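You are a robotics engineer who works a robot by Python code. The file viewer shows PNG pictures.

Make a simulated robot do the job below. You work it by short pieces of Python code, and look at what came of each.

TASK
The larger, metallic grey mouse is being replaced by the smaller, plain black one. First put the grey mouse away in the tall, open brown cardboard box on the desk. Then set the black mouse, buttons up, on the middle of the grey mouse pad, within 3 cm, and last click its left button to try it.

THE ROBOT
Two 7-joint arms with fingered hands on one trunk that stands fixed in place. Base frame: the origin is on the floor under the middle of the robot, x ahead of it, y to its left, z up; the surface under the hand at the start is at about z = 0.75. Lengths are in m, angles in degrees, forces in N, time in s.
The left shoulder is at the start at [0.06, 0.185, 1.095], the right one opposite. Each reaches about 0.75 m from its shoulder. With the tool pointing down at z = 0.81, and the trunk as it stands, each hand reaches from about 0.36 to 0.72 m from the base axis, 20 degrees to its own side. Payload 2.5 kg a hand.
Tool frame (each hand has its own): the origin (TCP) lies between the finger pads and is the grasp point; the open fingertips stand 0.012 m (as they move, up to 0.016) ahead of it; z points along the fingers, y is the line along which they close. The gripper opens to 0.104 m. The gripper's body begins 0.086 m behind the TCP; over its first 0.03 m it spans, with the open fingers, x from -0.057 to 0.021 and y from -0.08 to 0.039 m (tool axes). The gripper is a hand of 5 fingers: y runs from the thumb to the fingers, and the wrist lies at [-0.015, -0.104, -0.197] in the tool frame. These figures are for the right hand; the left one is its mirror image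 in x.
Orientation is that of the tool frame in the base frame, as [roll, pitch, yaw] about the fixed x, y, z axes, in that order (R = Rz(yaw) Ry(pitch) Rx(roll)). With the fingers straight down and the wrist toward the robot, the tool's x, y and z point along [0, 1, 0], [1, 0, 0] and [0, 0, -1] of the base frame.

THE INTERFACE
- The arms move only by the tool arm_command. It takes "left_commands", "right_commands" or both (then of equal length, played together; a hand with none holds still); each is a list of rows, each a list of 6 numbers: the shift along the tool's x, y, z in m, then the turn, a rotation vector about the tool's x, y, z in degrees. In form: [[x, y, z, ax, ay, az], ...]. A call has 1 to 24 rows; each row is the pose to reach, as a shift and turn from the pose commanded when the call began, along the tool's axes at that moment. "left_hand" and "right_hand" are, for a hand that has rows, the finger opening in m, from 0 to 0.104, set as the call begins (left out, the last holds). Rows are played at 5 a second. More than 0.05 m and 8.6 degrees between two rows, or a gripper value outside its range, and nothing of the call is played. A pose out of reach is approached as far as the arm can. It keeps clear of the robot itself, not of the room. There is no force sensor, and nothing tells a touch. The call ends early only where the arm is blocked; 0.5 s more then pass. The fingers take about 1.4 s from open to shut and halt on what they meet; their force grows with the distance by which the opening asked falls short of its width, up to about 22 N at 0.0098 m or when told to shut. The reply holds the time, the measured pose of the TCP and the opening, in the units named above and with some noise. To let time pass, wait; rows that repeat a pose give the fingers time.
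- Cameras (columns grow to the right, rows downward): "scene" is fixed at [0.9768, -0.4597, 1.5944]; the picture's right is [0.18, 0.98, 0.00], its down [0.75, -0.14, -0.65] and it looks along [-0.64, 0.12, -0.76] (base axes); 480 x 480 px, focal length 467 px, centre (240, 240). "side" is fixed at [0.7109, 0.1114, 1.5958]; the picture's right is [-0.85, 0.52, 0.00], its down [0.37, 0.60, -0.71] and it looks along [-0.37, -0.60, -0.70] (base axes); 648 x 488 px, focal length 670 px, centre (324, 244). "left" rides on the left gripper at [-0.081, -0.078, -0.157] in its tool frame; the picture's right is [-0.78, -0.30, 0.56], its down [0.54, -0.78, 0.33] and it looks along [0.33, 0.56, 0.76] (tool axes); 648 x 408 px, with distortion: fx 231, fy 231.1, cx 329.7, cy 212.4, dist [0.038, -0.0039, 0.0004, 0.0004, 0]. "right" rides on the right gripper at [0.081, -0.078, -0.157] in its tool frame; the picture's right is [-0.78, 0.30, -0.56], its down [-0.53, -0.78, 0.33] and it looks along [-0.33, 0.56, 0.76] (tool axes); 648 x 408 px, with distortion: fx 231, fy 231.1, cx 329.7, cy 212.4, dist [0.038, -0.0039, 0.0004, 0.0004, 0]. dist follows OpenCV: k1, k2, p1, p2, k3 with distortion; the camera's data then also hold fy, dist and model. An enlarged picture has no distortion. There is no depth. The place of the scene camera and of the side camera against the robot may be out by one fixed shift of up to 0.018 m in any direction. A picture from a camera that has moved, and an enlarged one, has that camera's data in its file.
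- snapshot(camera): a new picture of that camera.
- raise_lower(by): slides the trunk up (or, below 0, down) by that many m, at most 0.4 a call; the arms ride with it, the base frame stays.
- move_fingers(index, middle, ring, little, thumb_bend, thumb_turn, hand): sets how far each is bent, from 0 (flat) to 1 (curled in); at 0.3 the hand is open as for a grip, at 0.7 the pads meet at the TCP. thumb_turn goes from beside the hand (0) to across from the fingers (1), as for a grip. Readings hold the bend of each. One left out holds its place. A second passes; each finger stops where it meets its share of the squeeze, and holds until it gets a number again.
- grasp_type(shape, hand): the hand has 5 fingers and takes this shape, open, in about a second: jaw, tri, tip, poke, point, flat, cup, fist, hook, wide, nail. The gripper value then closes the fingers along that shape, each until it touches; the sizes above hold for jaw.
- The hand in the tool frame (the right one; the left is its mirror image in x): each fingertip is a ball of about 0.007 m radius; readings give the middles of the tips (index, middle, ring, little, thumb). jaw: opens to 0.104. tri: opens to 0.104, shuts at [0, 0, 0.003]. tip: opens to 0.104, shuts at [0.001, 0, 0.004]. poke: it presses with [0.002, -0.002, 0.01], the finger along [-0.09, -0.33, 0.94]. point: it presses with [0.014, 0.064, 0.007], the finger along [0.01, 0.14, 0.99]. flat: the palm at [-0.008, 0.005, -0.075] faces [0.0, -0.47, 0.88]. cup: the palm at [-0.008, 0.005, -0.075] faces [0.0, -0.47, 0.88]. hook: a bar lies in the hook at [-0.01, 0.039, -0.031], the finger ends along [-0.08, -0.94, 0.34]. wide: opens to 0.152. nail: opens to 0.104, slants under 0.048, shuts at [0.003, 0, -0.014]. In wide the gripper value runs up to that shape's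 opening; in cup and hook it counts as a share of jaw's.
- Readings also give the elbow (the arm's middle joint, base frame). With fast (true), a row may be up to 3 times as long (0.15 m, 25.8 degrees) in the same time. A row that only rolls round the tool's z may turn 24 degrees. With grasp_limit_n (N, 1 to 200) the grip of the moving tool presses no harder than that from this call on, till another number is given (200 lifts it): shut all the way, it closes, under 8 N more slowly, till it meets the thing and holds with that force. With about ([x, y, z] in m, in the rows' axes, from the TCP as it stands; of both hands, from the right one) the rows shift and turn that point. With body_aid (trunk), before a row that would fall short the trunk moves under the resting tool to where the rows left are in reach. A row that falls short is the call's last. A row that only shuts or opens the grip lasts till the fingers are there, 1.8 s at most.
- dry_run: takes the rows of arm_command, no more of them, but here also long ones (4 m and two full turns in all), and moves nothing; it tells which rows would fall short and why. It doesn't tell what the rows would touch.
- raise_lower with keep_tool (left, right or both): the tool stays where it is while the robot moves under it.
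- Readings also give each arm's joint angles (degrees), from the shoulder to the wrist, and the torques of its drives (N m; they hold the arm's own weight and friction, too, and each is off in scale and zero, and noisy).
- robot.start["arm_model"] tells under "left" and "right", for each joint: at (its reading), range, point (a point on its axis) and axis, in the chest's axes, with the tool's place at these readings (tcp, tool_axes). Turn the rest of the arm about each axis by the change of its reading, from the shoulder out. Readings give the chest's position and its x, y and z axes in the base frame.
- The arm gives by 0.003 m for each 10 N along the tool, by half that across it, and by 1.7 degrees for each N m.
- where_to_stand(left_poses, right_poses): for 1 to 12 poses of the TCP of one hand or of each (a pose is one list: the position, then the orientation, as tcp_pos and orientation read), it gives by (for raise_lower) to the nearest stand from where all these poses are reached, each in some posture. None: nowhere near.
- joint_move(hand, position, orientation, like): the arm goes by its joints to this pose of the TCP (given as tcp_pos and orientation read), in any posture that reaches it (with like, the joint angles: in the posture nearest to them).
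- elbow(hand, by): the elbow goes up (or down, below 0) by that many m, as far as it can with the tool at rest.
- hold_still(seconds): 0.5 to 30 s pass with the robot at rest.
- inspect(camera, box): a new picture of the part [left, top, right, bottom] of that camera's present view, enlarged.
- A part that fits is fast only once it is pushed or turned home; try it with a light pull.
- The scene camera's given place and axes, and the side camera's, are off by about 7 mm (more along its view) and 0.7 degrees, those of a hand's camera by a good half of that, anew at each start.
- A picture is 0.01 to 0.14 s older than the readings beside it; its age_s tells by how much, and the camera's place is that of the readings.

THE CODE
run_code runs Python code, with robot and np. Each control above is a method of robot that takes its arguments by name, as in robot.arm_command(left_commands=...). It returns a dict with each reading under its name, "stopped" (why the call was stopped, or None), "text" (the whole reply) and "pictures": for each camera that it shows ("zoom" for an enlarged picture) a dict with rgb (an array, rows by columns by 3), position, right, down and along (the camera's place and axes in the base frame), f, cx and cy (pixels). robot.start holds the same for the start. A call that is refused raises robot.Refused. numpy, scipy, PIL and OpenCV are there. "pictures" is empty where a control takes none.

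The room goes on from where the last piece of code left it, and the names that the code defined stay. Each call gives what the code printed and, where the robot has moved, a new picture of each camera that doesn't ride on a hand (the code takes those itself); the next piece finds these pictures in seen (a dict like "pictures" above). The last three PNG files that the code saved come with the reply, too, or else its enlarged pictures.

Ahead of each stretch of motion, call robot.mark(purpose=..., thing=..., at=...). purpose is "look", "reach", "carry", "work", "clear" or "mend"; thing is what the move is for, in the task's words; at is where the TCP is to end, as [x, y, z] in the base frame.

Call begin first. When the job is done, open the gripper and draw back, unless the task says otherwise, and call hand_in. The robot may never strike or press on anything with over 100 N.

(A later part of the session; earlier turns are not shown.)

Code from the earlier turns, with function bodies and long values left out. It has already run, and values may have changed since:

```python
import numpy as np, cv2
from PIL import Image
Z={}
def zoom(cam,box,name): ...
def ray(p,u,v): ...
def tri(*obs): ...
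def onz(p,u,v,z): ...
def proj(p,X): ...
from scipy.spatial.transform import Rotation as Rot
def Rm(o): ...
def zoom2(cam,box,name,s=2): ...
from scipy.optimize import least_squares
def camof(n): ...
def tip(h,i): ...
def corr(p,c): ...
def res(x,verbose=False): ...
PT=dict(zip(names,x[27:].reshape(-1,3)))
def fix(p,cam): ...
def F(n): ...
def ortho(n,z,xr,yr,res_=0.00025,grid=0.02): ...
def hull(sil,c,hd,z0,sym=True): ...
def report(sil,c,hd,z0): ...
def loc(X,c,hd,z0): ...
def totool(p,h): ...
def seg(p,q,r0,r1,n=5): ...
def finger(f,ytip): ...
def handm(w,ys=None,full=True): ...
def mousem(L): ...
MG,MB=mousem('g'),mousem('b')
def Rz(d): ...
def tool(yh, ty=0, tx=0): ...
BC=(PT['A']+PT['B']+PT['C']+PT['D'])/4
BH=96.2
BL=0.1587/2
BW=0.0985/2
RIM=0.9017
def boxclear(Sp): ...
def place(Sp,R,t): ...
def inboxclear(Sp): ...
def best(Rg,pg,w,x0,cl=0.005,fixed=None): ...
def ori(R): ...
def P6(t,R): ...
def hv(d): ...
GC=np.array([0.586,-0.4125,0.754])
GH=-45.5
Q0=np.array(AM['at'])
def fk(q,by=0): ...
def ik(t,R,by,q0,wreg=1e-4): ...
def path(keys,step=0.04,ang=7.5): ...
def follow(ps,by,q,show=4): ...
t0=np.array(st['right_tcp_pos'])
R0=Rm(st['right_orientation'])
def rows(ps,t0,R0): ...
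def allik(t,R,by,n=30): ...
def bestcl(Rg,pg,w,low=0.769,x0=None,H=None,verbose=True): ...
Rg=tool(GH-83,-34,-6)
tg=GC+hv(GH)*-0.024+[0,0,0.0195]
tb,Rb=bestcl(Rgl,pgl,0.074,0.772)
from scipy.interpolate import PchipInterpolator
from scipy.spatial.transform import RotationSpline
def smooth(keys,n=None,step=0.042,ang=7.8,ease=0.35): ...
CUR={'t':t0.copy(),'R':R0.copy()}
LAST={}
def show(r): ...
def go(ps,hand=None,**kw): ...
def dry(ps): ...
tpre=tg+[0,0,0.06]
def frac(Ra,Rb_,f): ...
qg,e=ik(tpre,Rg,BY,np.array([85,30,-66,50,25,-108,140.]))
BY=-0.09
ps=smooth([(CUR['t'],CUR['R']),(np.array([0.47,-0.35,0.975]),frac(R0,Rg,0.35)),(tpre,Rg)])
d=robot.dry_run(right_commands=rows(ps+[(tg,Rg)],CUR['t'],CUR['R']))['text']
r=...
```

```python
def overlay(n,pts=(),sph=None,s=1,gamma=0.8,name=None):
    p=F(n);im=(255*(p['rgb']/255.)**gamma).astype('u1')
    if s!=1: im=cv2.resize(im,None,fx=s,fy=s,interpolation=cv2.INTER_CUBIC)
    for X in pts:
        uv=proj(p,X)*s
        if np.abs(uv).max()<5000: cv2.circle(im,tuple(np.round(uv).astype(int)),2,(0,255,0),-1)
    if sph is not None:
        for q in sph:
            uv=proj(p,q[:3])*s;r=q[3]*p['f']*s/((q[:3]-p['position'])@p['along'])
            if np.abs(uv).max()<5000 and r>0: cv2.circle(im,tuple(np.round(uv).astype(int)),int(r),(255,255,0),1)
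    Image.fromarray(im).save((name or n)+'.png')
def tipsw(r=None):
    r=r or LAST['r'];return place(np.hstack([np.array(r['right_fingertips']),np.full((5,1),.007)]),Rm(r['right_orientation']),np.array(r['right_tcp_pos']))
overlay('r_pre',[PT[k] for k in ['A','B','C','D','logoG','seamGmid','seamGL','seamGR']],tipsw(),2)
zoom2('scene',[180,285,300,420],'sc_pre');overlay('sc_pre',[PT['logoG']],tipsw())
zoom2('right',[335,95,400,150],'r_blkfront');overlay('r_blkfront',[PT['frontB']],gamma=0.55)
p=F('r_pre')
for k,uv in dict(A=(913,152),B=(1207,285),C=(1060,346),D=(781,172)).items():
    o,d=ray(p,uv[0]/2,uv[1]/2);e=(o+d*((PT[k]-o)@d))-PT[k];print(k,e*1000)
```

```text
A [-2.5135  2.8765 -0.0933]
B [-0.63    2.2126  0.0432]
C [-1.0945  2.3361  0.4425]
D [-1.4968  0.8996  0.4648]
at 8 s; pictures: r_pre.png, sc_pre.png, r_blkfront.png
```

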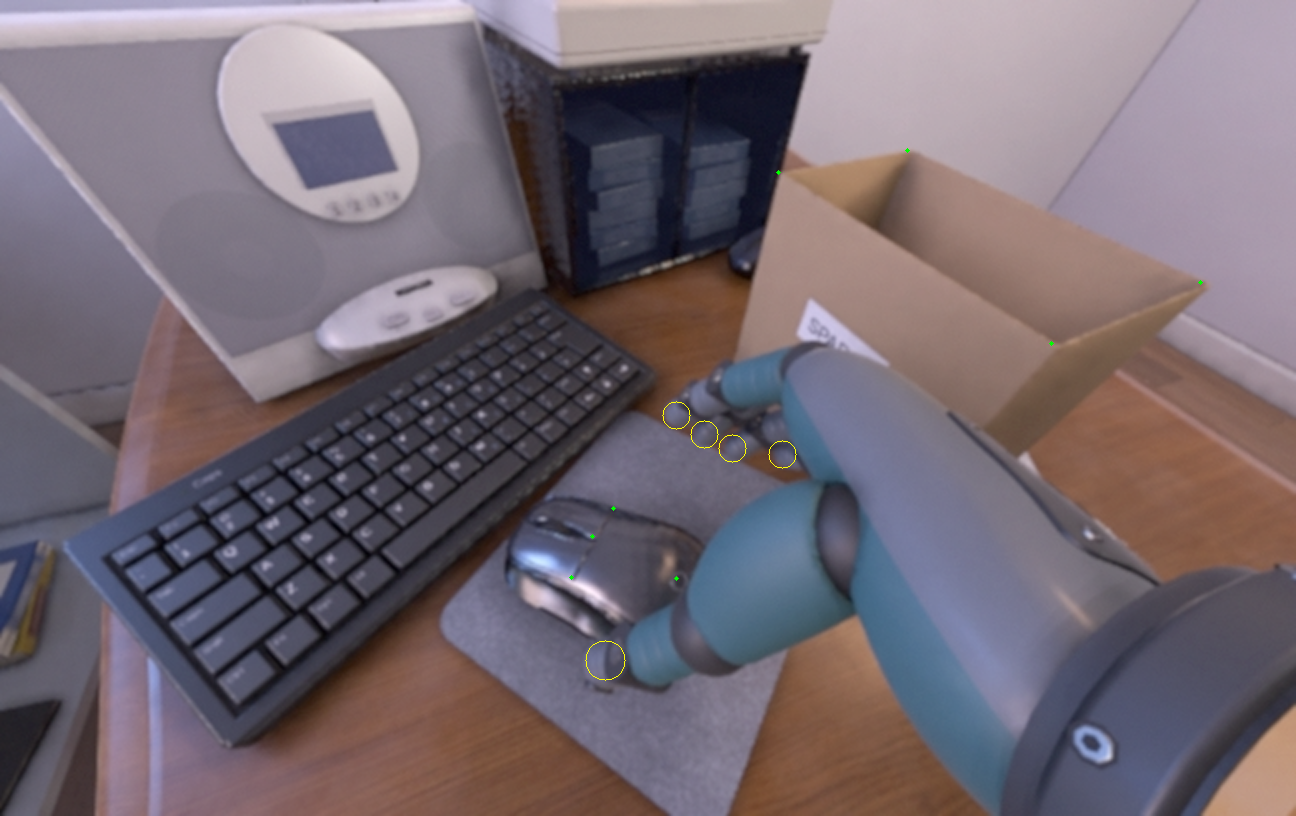

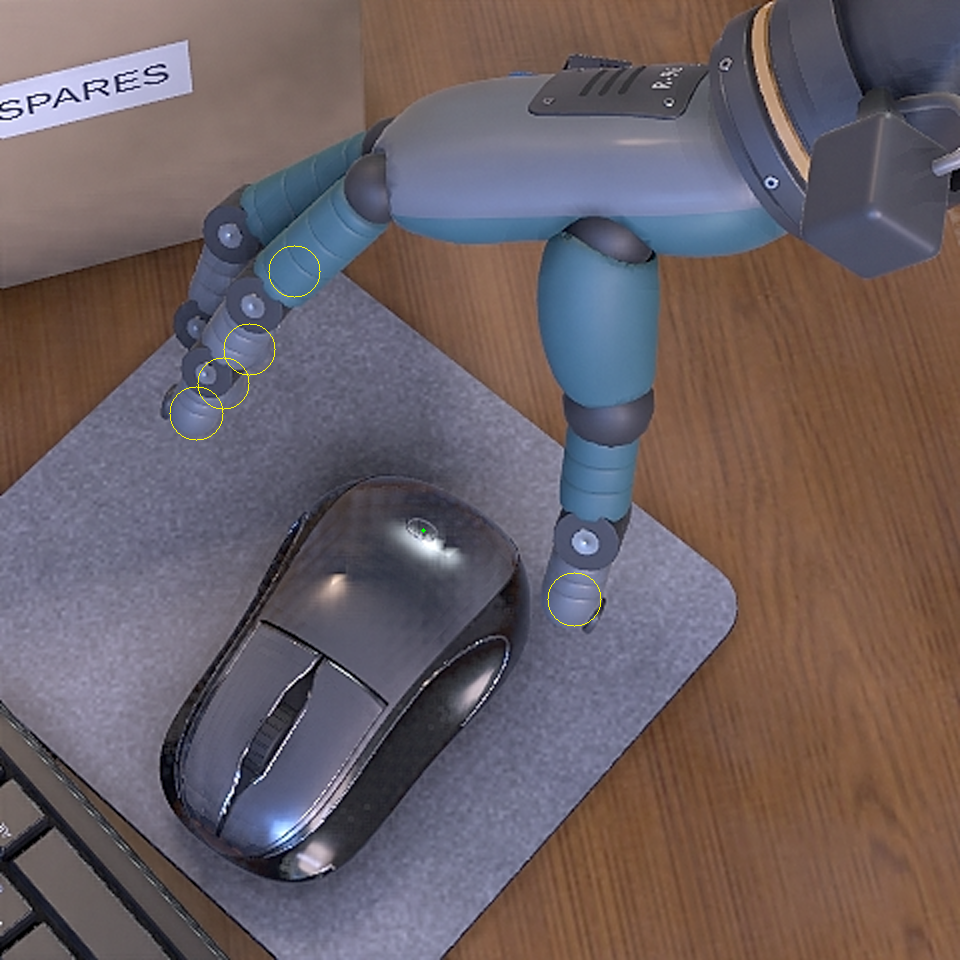

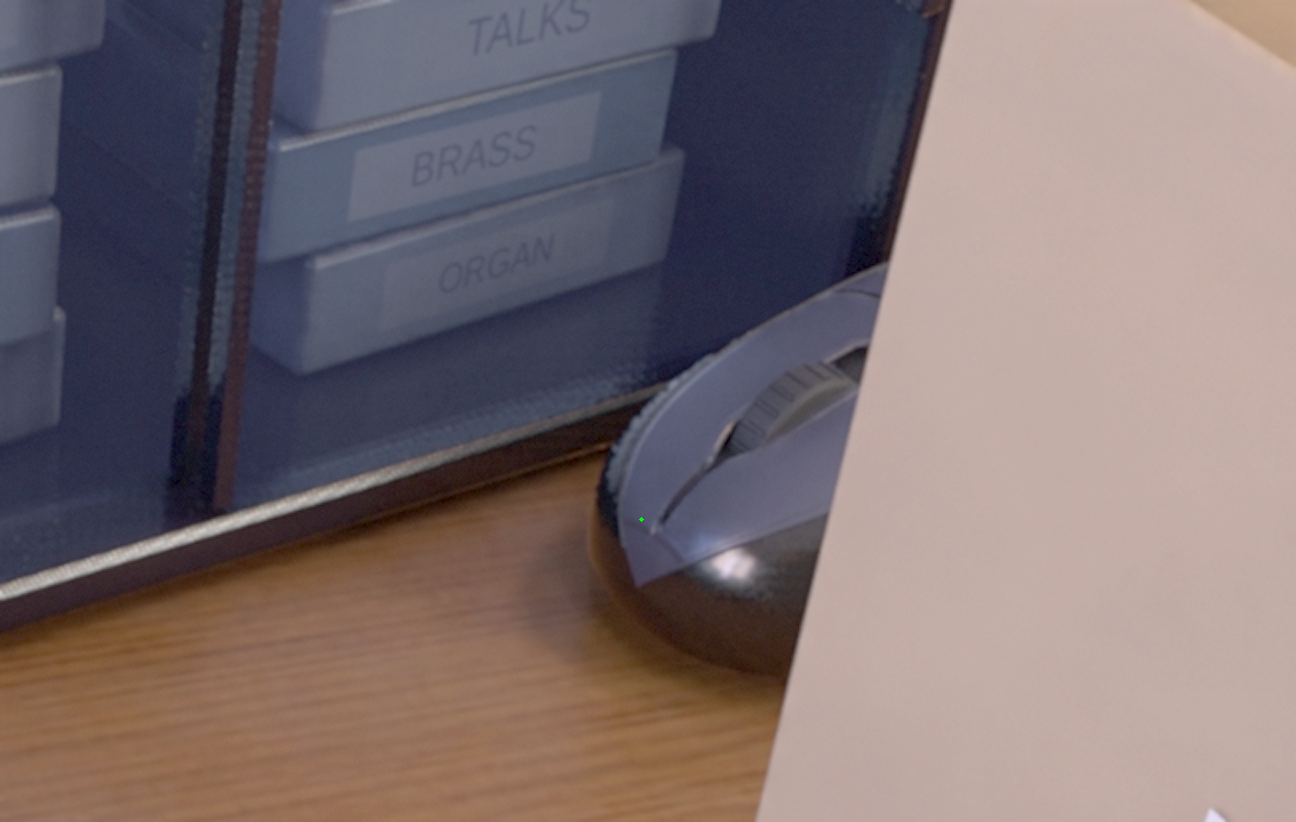

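```python
tg2=tg+[0.0005,0.0003,0.0012]
ps=[(tg2+[0,0,dz],Rg) for dz in(0.045,0.026,0.011,0.003,0)]
r=go(ps)
print(tipsw())
r=go([(tg2,Rg)],hand=0.055,grasp_limit_n=14)
print(np.array([loc(X[:3],GC,GH,0.754) for X in tipsw()]))
zoom2('scene',[180,305,300,425],'sc_g');overlay('sc_g',[PT['logoG'],PT['seamGmid']],tipsw())
p=robot.snapshot(camera='right')['pictures']['right'];Z['r_g']=p
overlay('r_g',[PT[k] for k in ['logoG','seamGmid','seamGL','seamGR']],tipsw(),2)
```

```text
stopped None clock 10.3 tcp [0.5685, -0.3963, 0.7738] [172.5, -33.6, -34.4] w 0.091 q [84.1, 28.4, -99.8, 49.8, 46.5, -102.1, 160.3] elbow [0.3068, -0.2963, 0.9768] chest [0.0038, -0.0008, 1.0047]
 tips [[0.0061, 0.0529, 0.0041], [-0.0116, 0.0531, 0.0036], [-0.027, 0.0536, 0.0005], [-0.0426, 0.0534, -0.0177], [0.0001, -0.0541, 0.0025]] bend [0.35, 0.34, 0.34, 0.35, 0.35, 0.98] tq [17.36, 0.69, 3.06, -0.9, -1.22, -0.44, -0.03]
 err mm [-1.2 -1.2 -0.9] deg [-0.08  0.28 -0.09]
[[ 0.5415 -0.442   0.7795  0.007 ]
 [ 0.529  -0.4336  0.7702  0.007 ]
 [ 0.5169 -0.4255  0.7643  0.007 ]
 [ 0.4994 -0.4104  0.7706  0.007 ]
 [ 0.603  -0.3553  0.7659  0.007 ]]
stopped None clock 11.6 tcp [0.5684, -0.3963, 0.7738] [172.5, -33.6, -34.4] w 0.0594 q [84.1, 28.4, -99.8, 49.8, 46.5, -102.2, 160.3] elbow [0.3068, -0.2963, 0.9768] chest [0.0038, -0.0008, 1.0047]
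 tips [[0.0064, 0.0346, 0.0045], [-0.0109, 0.0413, 0.0041], [-0.0283, 0.0361, -0.0005], [-0.0431, 0.0348, -0.0115], [0.0009, -0.0372, 0.0035]] bend [0.49, 0.44, 0.48, 0.5, 0.48, 0.99] tq [18.59, 0.62, 3.25, -0.96, -1.24, -0.53, -0.06]
 err mm [-1.3 -1.2 -0.9] deg [-0.08  0.28 -0.09]
[[-12.  -34.4  23.4]
 [-25.5 -43.8  14.9]
 [-43.  -41.3   8.5]
 [-61.4 -42.2   9.2]
 [-25.6  35.6  13.4]]
at 12 s; pictures: scene, side, sc_g.png, r_g.png
```

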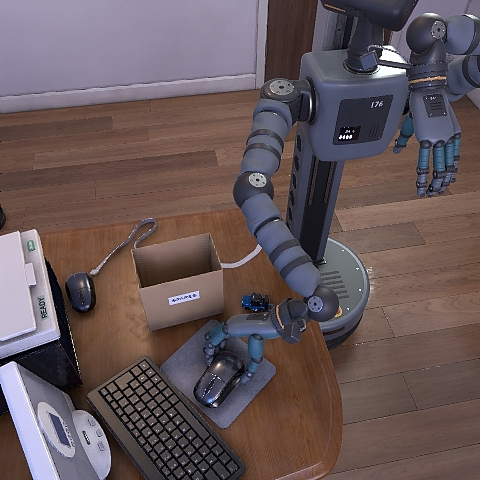

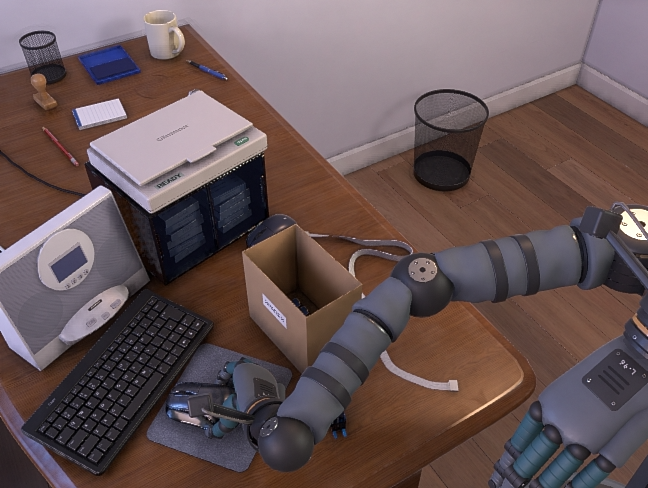

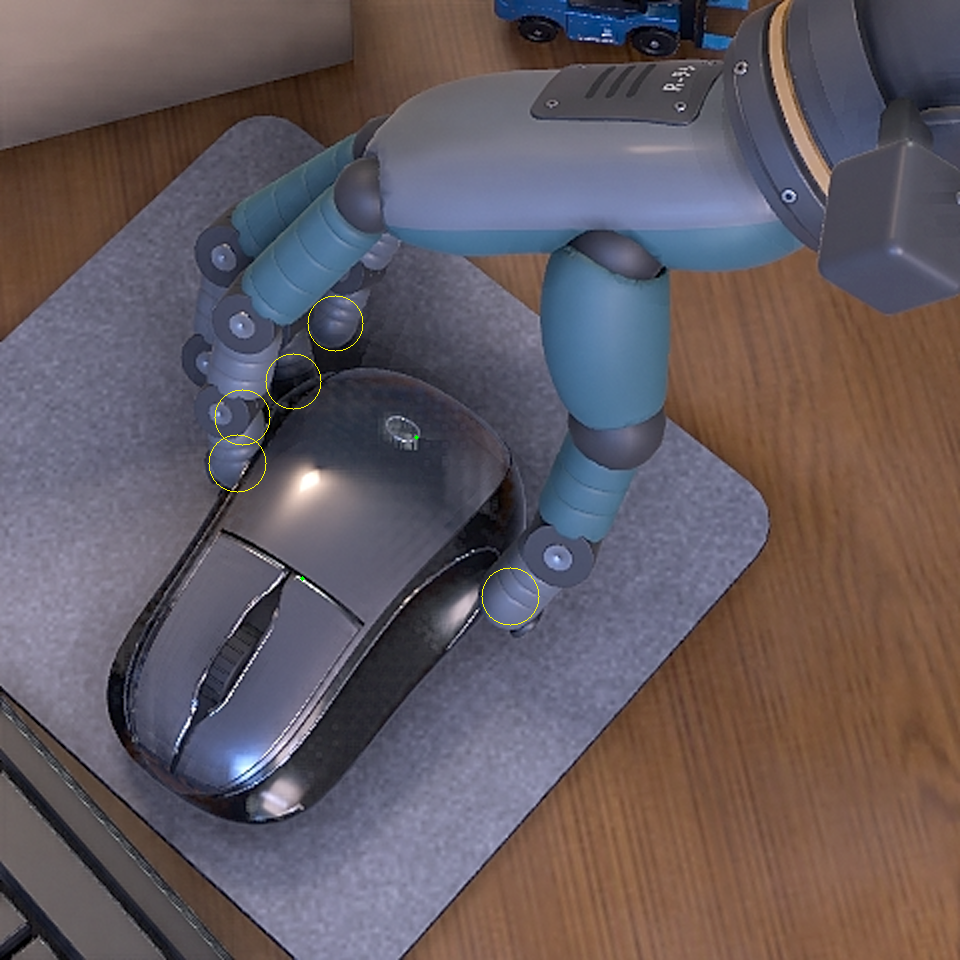

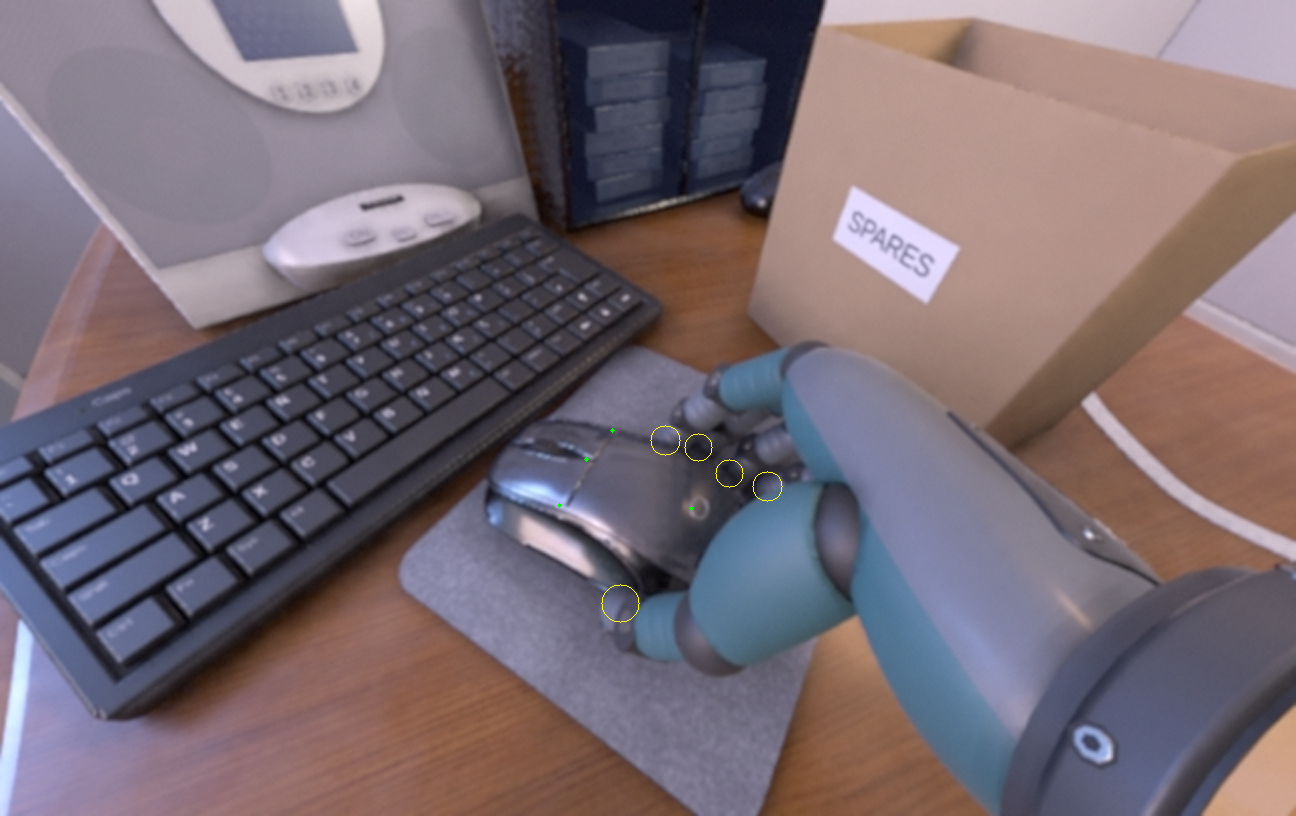

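```python
robot.mark(purpose='carry',thing='grey mouse',at=[float(v) for v in tb])
ps=[(tg2+[0,0,dz],Rg) for dz in(0,0.001,0.006,0.018,0.038,0.06)]
r=go(ps,hand=0.044,grasp_limit_n=14)
zoom2('scene',[180,285,300,405],'sc_g2');overlay('sc_g2',[PT['logoG']+[0,0,.06],PT['seamGmid']+[0,0,.06],PT['seamGL']+[0,0,.06],PT['seamGR']+[0,0,.06]],tipsw())
zoom2('right',[230,180,420,330],'r_g2');overlay('r_g2',[PT[k]+[0,0,.06] for k in ['logoG','seamGmid','seamGL','seamGR']],tipsw())
```

```text
stopped None clock 13.4 tcp [0.5682, -0.3944, 0.8345] [172.5, -33.6, -34.4] w 0.0587 q [91.6, 30.8, -100.1, 54.8, 48.3, -107.9, 157.0] elbow [0.3011, -0.3041, 1.0075] chest [0.0037, -0.0003, 1.005]
 tips [[0.0063, 0.0343, 0.0043], [-0.0109, 0.0413, 0.0041], [-0.0283, 0.0361, -0.0005], [-0.0431, 0.0348, -0.0115], [-0.0008, -0.037, 0.0034]] bend [0.49, 0.44, 0.48, 0.5, 0.48, 1.0] tq [17.8, -0.68, 3.51, -1.28, -1.53, -0.45, 0.06]
 err mm [-1.5  0.7 -0.2] deg [-0.08  0.28 -0.09]
at 13 s; pictures: scene, side, sc_g2.png, r_g2.png
```

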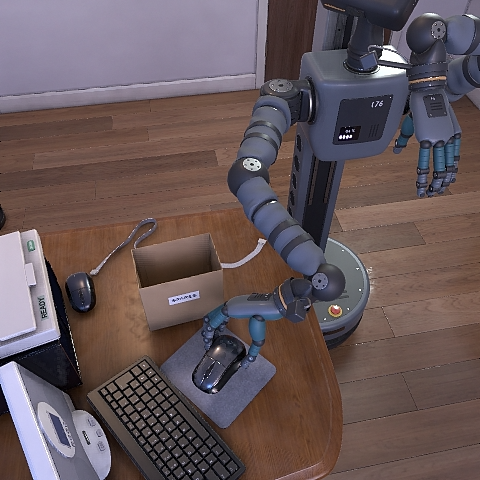

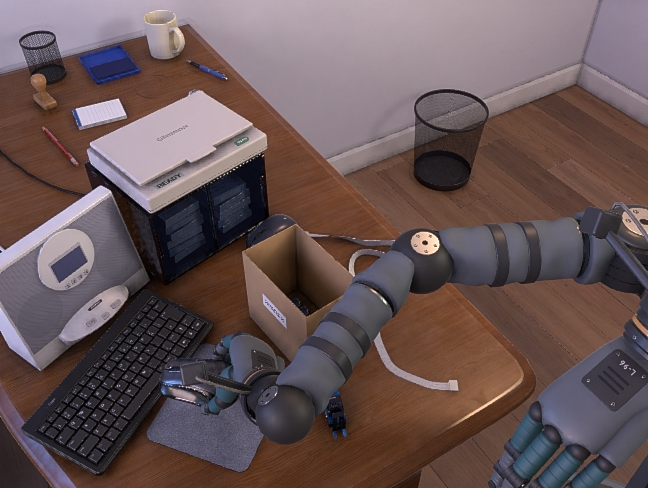

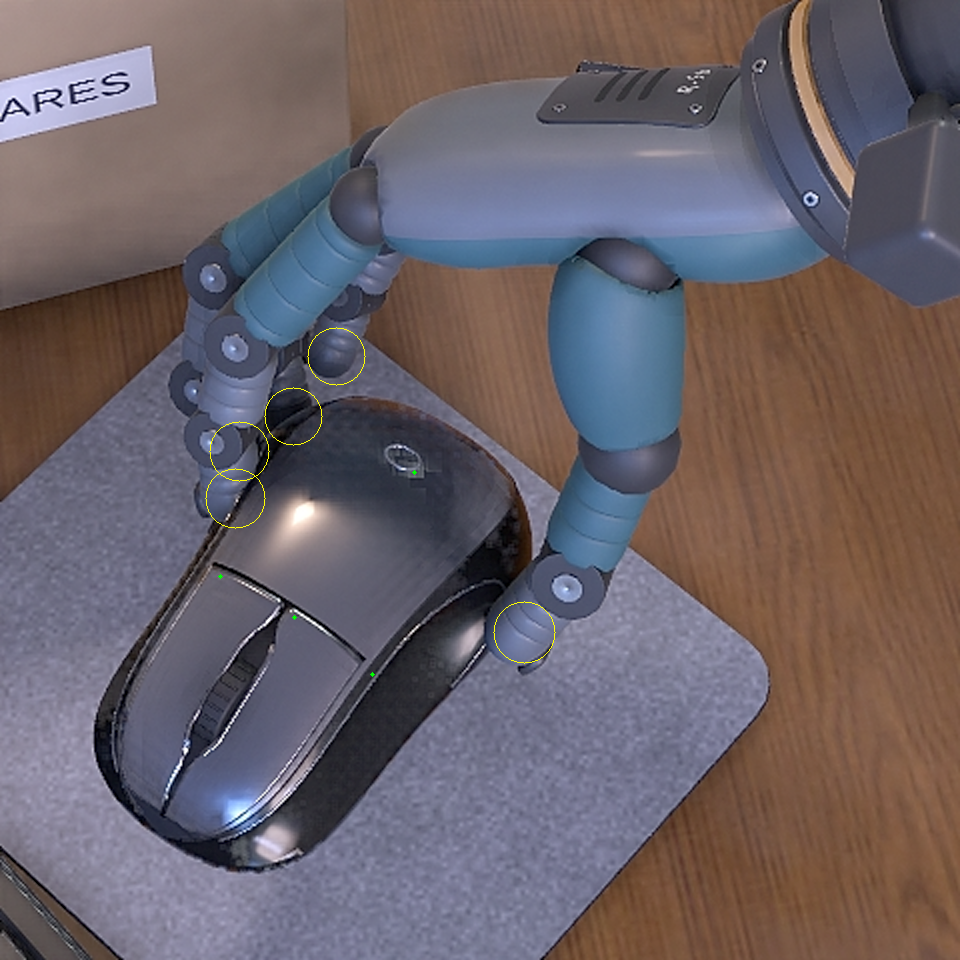

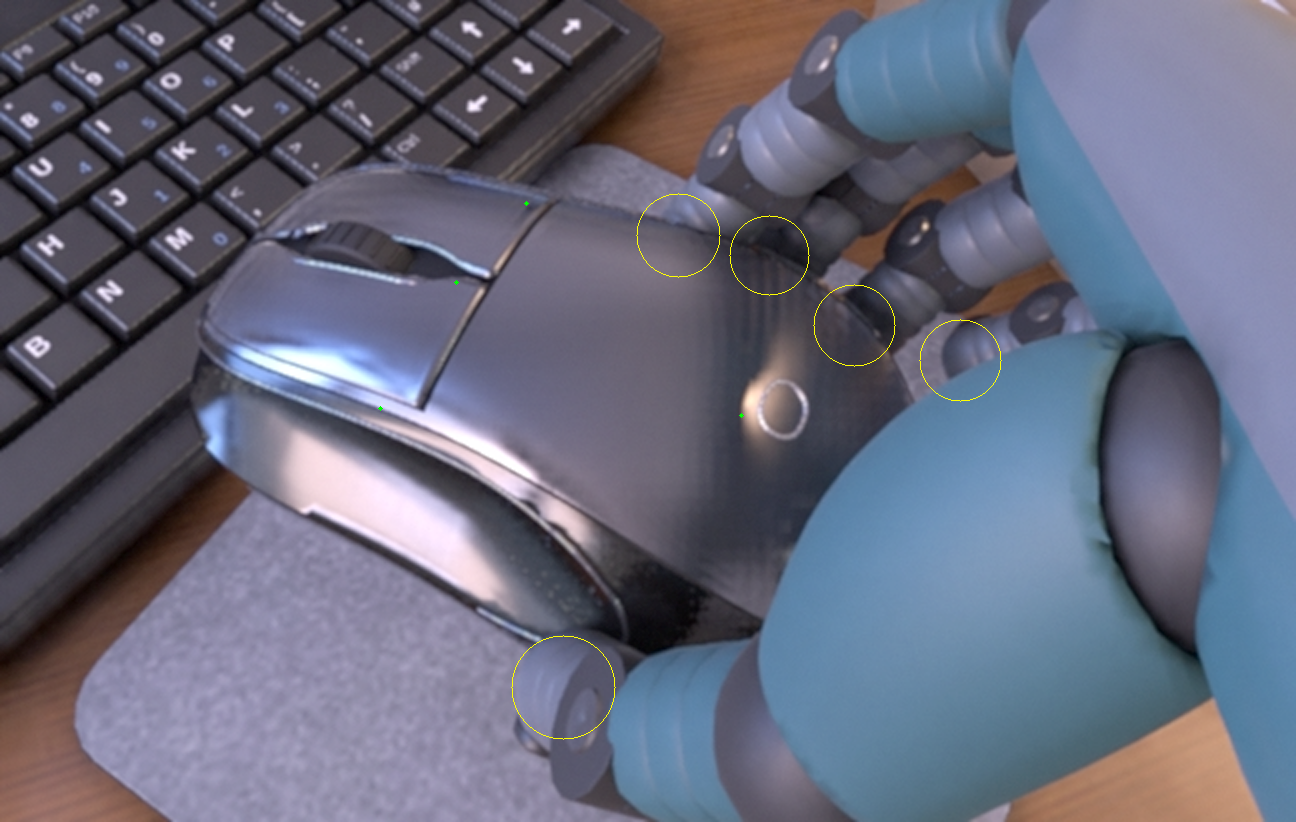

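```python
def fitpose(obs,model,R0_,t0_):
    def f(x):
        R=Rot.from_rotvec(x[3:]).as_matrix()@R0_;t=t0_+x[:3];r=[]
        for n,k,u,v in obs:
            p=F(n);X=R@model[k]+t;d=(X-p['position'])@p['along'];r+=list((proj(p,X)-[u,v])/p['f']*d*1000)
        return np.array(r+list(x[3:]*3))
    s=least_squares(f,np.zeros(6));print('shift mm',s.x[:3]*1000,'rot',np.degrees(s.x[3:]),'res',np.round(s.fun[:-3],1))
    return Rot.from_rotvec(s.x[3:]).as_matrix()@R0_,t0_+s.x[:3]
MODG={k:loc(PT[k],GC,GH,0.754)/1000 for k in ['logoG','seamGmid','seamGL','seamGR']}
Rmg,tmg=fitpose([('sc_g2','logoG',403,459),('sc_g2','seamGmid',286,604),('sc_g2','seamGL',365,658),('sc_g2','seamGR',213,564),
 ('r_g2','logoG',783,410),('r_g2','seamGmid',490,280),('r_g2','seamGL',423,409),('r_g2','seamGR',556,200)],MODG,Rz(GH),GC+[0,0,.06])
r=LAST['r'];Rt=Rm(r['right_orientation']);tt=np.array(r['right_tcp_pos'])
Rgl=Rmg.T@Rt;pgl=Rmg.T@(tt-tmg);print(pgl)
Hc=handm(0.06,{'i':0.0345,'m':0.0413,'r':0.036,'l':0.035,'t':-0.037});Ho=handm(0.076)
for low in (0.764,0.768,0.774):
    bestcl(Rgl,pgl,0,low,H=np.vstack([Hc,Ho]))
tb,Rb=bestcl(Rgl,pgl,0,0.768,H=np.vstack([Hc,Ho]))
Mt=np.hstack([(MG-pgl)@Rgl,np.zeros((len(MG),1))])
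def plan_view(items,name,c=BC,half=0.11,scale=4000):
    ims=[]
    for ax in((0,1),(0,2),(1,2)):
        n=int(2*half*scale);im=np.full((n,n,3),255,'u1')
        def px(q): return (int(n/2+q[ax[0]]*scale),int(n/2-q[ax[1]]*scale))
        cc=np.array([c[0],c[1],0.84])
        cv2.rectangle(im,px([-BL+.002,-BW+.002,0.753-0.84]),px([BL-.002,BW-.002,RIM-0.84]),(150,90,0),2)
        for Sp,col in items:
            for q in Sp:
                if ax==(0,1) and q[2]-q[3]>RIM: continue
                cv2.circle(im,px((q[:3]-cc)@Rz(BH)),max(1,int(q[3]*scale)),col,1)
        ims.append(im)
    Image.fromarray(np.hstack(ims)).resize((1560,520),Image.LANCZOS).save(name)
plan_view([(place(Hc,Rb,tb),(0,0,255)),(place(Ho,Rb,tb),(0,180,180)),(place(Mt,Rb,tb),(255,0,0))],'plan.png')
```

```text
shift mm [-5.623  -1.9884 -3.5638] rot [-1.6839  0.0924  1.426 ] res [-0.1 -0.2  0.4 -0.4  0.1  0.  -0.3 -0.3 -1.2 -0.3  0.3  0.4  0.2 -0.1
 -0.1  0.3]
[-0.0222  0.0054  0.0246]
True tcp [ 0.3883 -0.464   0.8352] ang [-78.4  16.9  -6.6] pitch 48 head -5 roll -8 clear 4.7
True tcp [ 0.3888 -0.4639  0.8399] ang [-79.   17.8  -5.6] pitch 50 head -4 roll -7 clear 5.3
True tcp [ 0.3894 -0.4638  0.8465] ang [-79.7  19.   -5.3] pitch 51 head -5 roll -7 clear 6.2
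True tcp [ 0.3888 -0.4639  0.8399] ang [-79.   17.8  -5.6] pitch 50 head -4 roll -7 clear 5.3
at 13 s; pictures: plan.png
```

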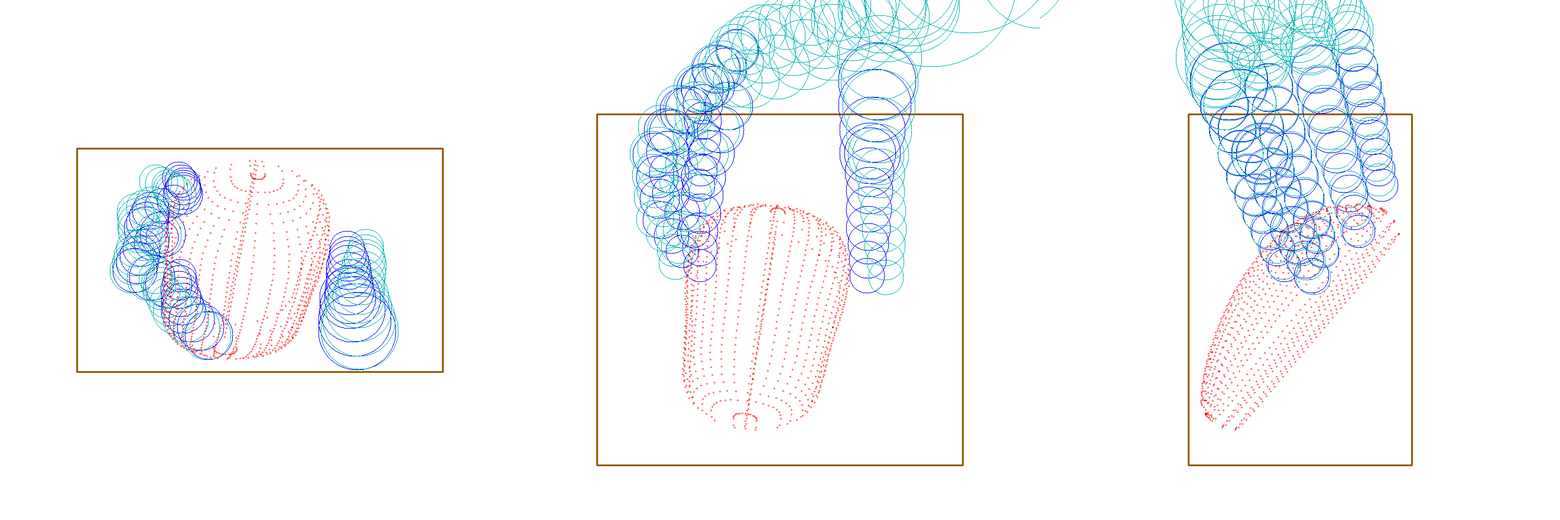

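```python
th_=tb+[0,0,0.148]
ALL=np.vstack([Hc,Mt])
keys=[(CUR['t'],CUR['R']),(np.array([0.55,-0.40,0.925]),frac(Rg,Rb,0.2)),(np.array([0.47,-0.435,0.995]),frac(Rg,Rb,0.65)),(th_,Rb)]
ps=smooth(keys,ang=7)
print([round(float(boxclear(place(ALL,R,t))[0].min()),3) for t,R in ps])
dry(ps+[(tb,Rb),(th_,Rb)])
q=follow(ps+path([(th_,Rb),(tb,Rb)]),BY,np.array(LAST['r']['right_joint angles']),3)
```

```text
rows 11 max step 0.035 7.5
[0.051, 0.052, 0.058, 0.066, 0.072, 0.078, 0.071, 0.055, 0.035, 0.02, 0.021]
every row is in reach
right fingertips at the last pose, as now bent (base frame): [[0.399, -0.496, 0.986], [0.384, -0.505, 0.992], [0.368, -0.502, 1.0], [0.358, -0.502, 1.016], [0.38, -0.427, 0.981]]
0 [ 0.5652 -0.3958  0.8668] [  96.   31. -100.   54.   49. -109.  150.] err 0.000 elbow [ 0.3015 -0.3075  1.024 ]
3 [ 0.5334 -0.4064  0.9525] [ 113.   36. -110.   60.   60. -113.  127.] err 0.000 elbow [ 0.2756 -0.3276  1.0871]
6 [ 0.4705 -0.4348  0.995 ] [ 130.   44. -123.   69.   70. -113.  102.] err 0.000 elbow [ 0.2258 -0.3595  1.1295]
9 [ 0.4063 -0.4581  0.9913] [ 143.   52. -135.   82.   74. -113.   85.] err 0.000 elbow [ 0.1779 -0.3903  1.1368]
12 [ 0.3888 -0.4639  0.9139] [ 141.   59. -140.   93.   73. -108.   91.] err 0.000 elbow [ 0.1669 -0.4112  1.1092]
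14 [ 0.3888 -0.4639  0.8399] [ 132.   61. -143.   96.   70. -100.   99.] err 0.000 elbow [ 0.1768 -0.4159  1.086 ]
at 13 s; pictures: scene, side
```

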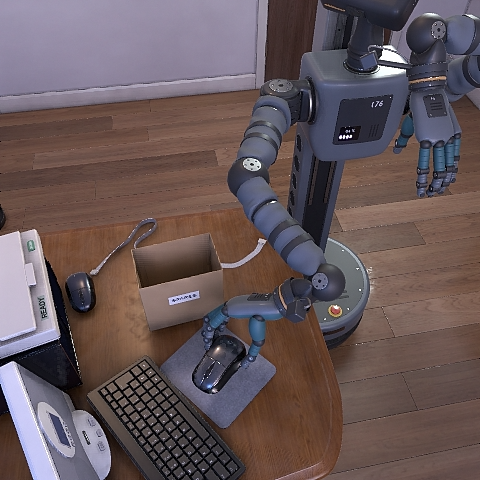

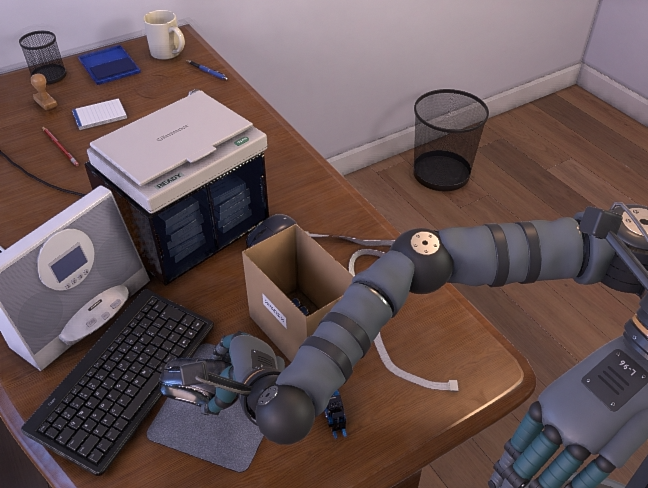

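```python
ps=smooth(keys,n=13)
r=go(ps)
Rt=Rm(r['right_orientation']);tt=np.array(r['right_tcp_pos'])
feat=[tt+Rt@(Rgl.T@(MODG[k]-pgl)) for k in MODG]
rim=[PT[k] for k in 'ABCD']
zoom2('scene',[120,150,270,300],'sc_h');overlay('sc_h',feat+rim,tipsw())
zoom2('side',[220,150,440,330],'sd_h');overlay('sd_h',feat+rim,tipsw())
zoom2('right',[170,150,440,370],'r_h');overlay('r_h',feat+rim,tipsw())
```

```text
rows 13 max step 0.028 6.6
stopped None clock 16.6 tcp [0.3874, -0.4635, 0.9873] [173.7, 17.8, 9.1] w 0.058 q [144.7, 56.8, -132.9, 86.5, 71.8, -116.2, 80.6] elbow [0.1637, -0.4042, 1.1259] chest [0.0032, -0.0016, 1.0039]
 tips [[0.0063, 0.0343, 0.0043], [-0.0108, 0.0394, 0.0043], [-0.0274, 0.0359, 0.0005], [-0.0431, 0.0348, -0.0115], [0.0, -0.038, 0.0032]] bend [0.5, 0.45, 0.49, 0.5, 0.48, 1.0] tq [10.88, -7.32, 5.04, -1.82, -1.26, -0.37, 0.08]
 err mm [-1.4  0.4 -0.6] deg [-0.37  0.01 -0.01]
at 17 s; pictures: scene, side, sc_h.png, sd_h.png, r_h.png
```

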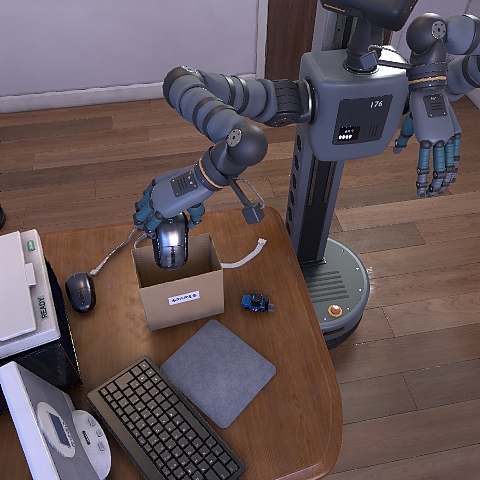

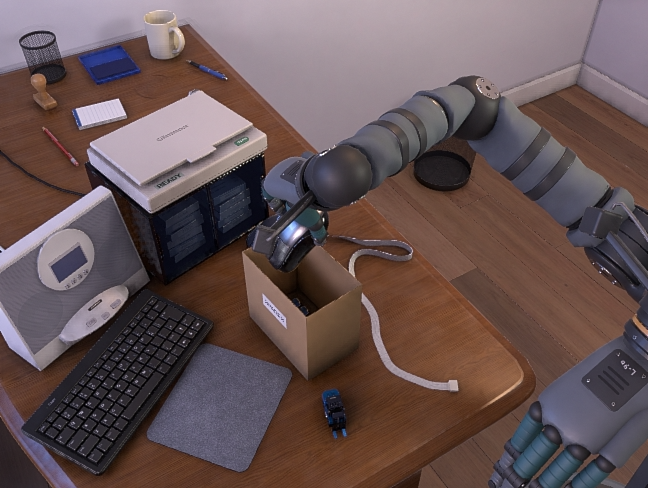

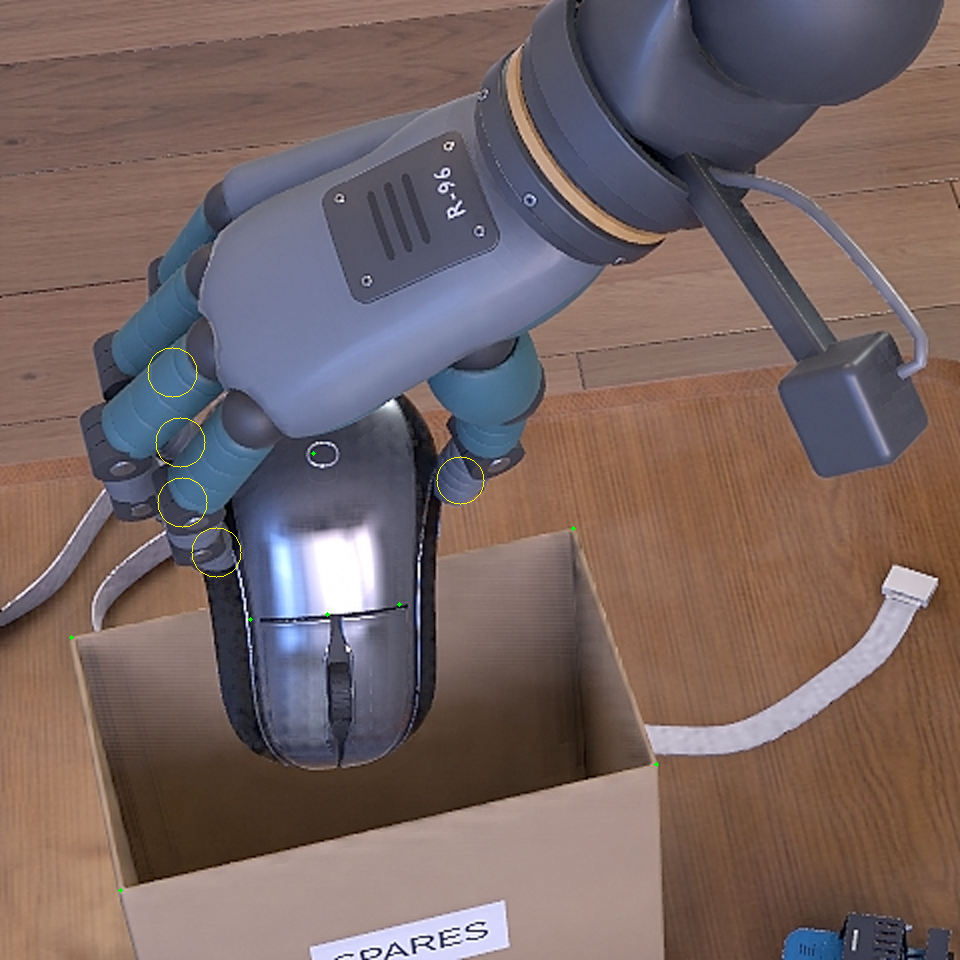

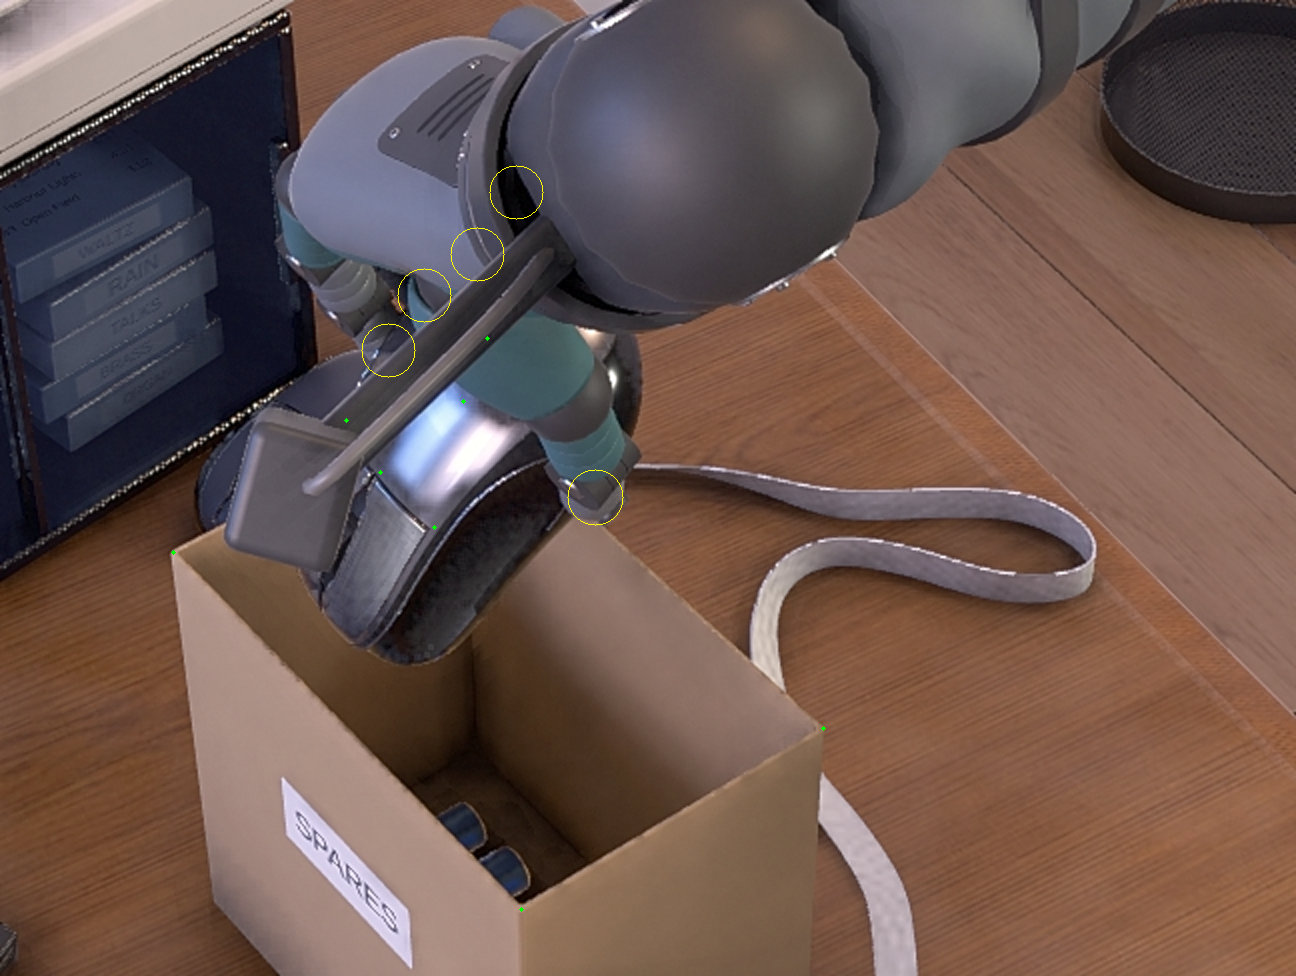

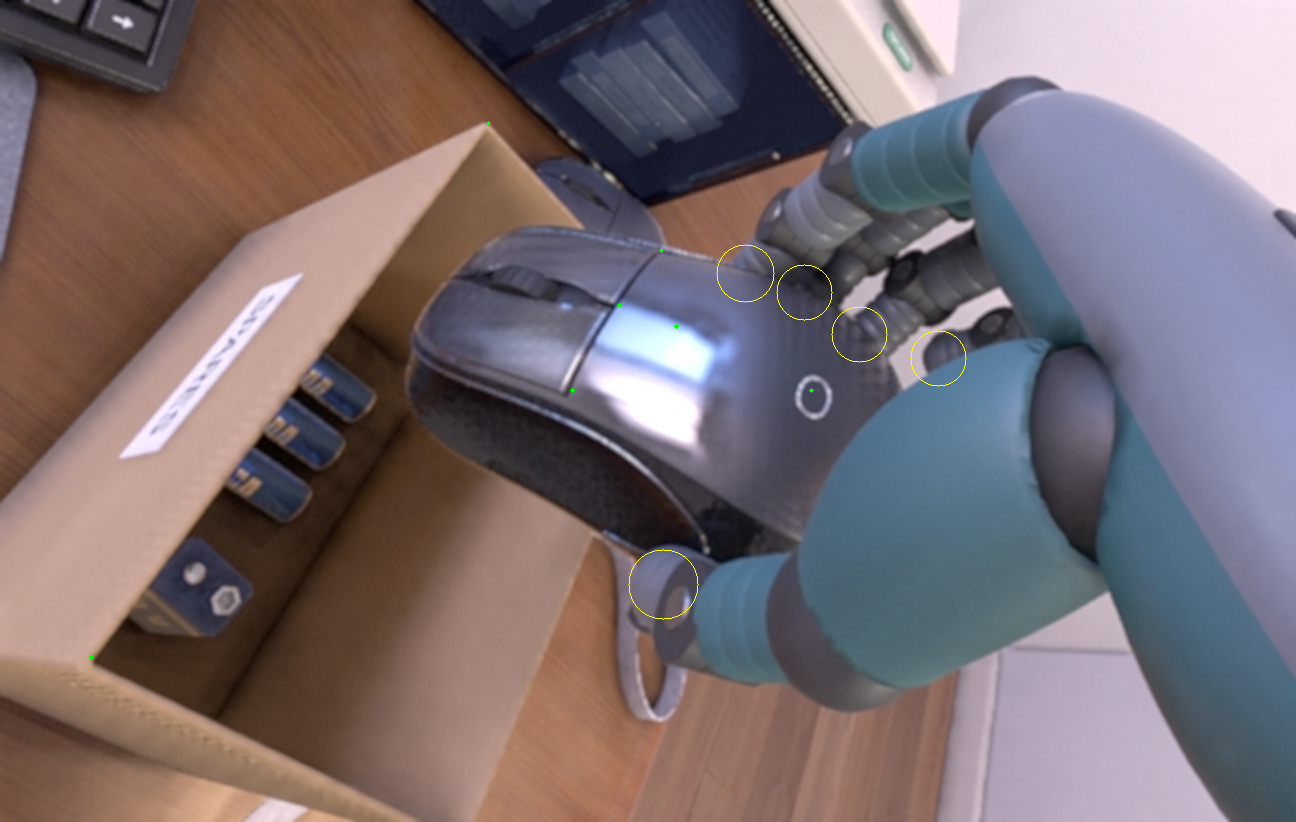

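```python
Rmg,tmg=fitpose([('sc_h','logoG',323,454),('sc_h','seamGmid',336,615),('sc_h','seamGL',408,605),('sc_h','seamGR',259,619),('sd_h','seamGL',428,531),('sd_h','seamGmid',373,475),
 ('r_h','logoG',814,397),('r_h','seamGmid',614,308),('r_h','seamGL',565,395),('r_h','seamGR',657,252)],MODG,Rt@Rgl.T,tt-Rt@Rgl.T@pgl)
Rgl=Rmg.T@Rt;pgl=Rmg.T@(tt-tmg);print(pgl)
Mt=np.hstack([(MG-pgl)@Rgl,np.zeros((len(MG),1))])
zoom2('right',[160,215,270,335],'r_in');Image.fromarray((255*(Z['r_in']['rgb']/255.)**0.65).astype('u1')).save('r_in.png')
def bl(X): return np.round(np.append(((X-BC)@Rz(BH))[:2],X[2]-0.751)*1000,1)
p=F('r_h')
for z in(0.79,0.80):
    print(z,[bl(onz(p,u,v,z)) for u,v in[(197,538),(254,592),(213,637),(156,580)]])
print('bottom corner',bl(onz(p,128,618,0.753)))
print('AA ends',[bl(onz(p,u,v,0.760)) for u,v in[(364,408),(333,457),(297,507)]])
print('floor edge',[bl(onz(p,u,v,0.753)) for u,v in[(215,720),(400,420),(352,325)]])
print('AA tips',[bl(onz(F('r_toy'),*uv,0.762)) for uv in [(1000,485),(1047,503),(1093,523)]], 'blue',bl(onz(F('r_toy'),961,467,0.799)))
for im,name in (('sd_h',0),('r_h',0)):
    pp=F(im);Q=place(Mt,Rt,tt)
overlay('sd_h',place(Mt,Rt,tt)[:,:3],name='sd_h2')
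```

```text
shift mm [2.2676 3.7761 1.013 ] rot [ 1.156  -1.137  -1.4551] res [-0.  -0.5  0.1 -0.3  0.3 -0.   0.1 -0.   0.5  0.   1.1  0.2 -1.  -0.5
  0.  -0.6  0.1 -0.9  0.1 -0.2]
[-0.0223  0.0026  0.0221]
0.79 [array([29.3, -7.7, 39. ]), array([34.3, 18.1, 39. ]), array([50.4, 14.9, 39. ]), array([ 44.4, -10.3,  39. ])]
0.8 [array([ 31.6, -11.2,  49. ]), array([36.4, 13.8, 49. ]), array([52. , 10.7, 49. ]), array([ 46.2, -13.7,  49. ])]
bottom corner [50.9  2.1  2. ]
AA ends [array([-48.7,  27.3,   9. ]), array([-25.6,  27.8,   9. ]), array([-3.1, 26.8,  9. ])]
floor edge [array([65.4, 47.5,  2. ]), array([-57.1,  47.1,   2. ]), array([-77. ,   5.1,   2. ])]
AA tips [array([ -3.8, -23.6,  11. ]), array([-25.5, -24.5,  11. ]), array([-47.7, -24.4,  11. ])] blue [ 30.9 -11.2  48. ]
at 17 s; pictures: r_in.png, sd_h2.png
```

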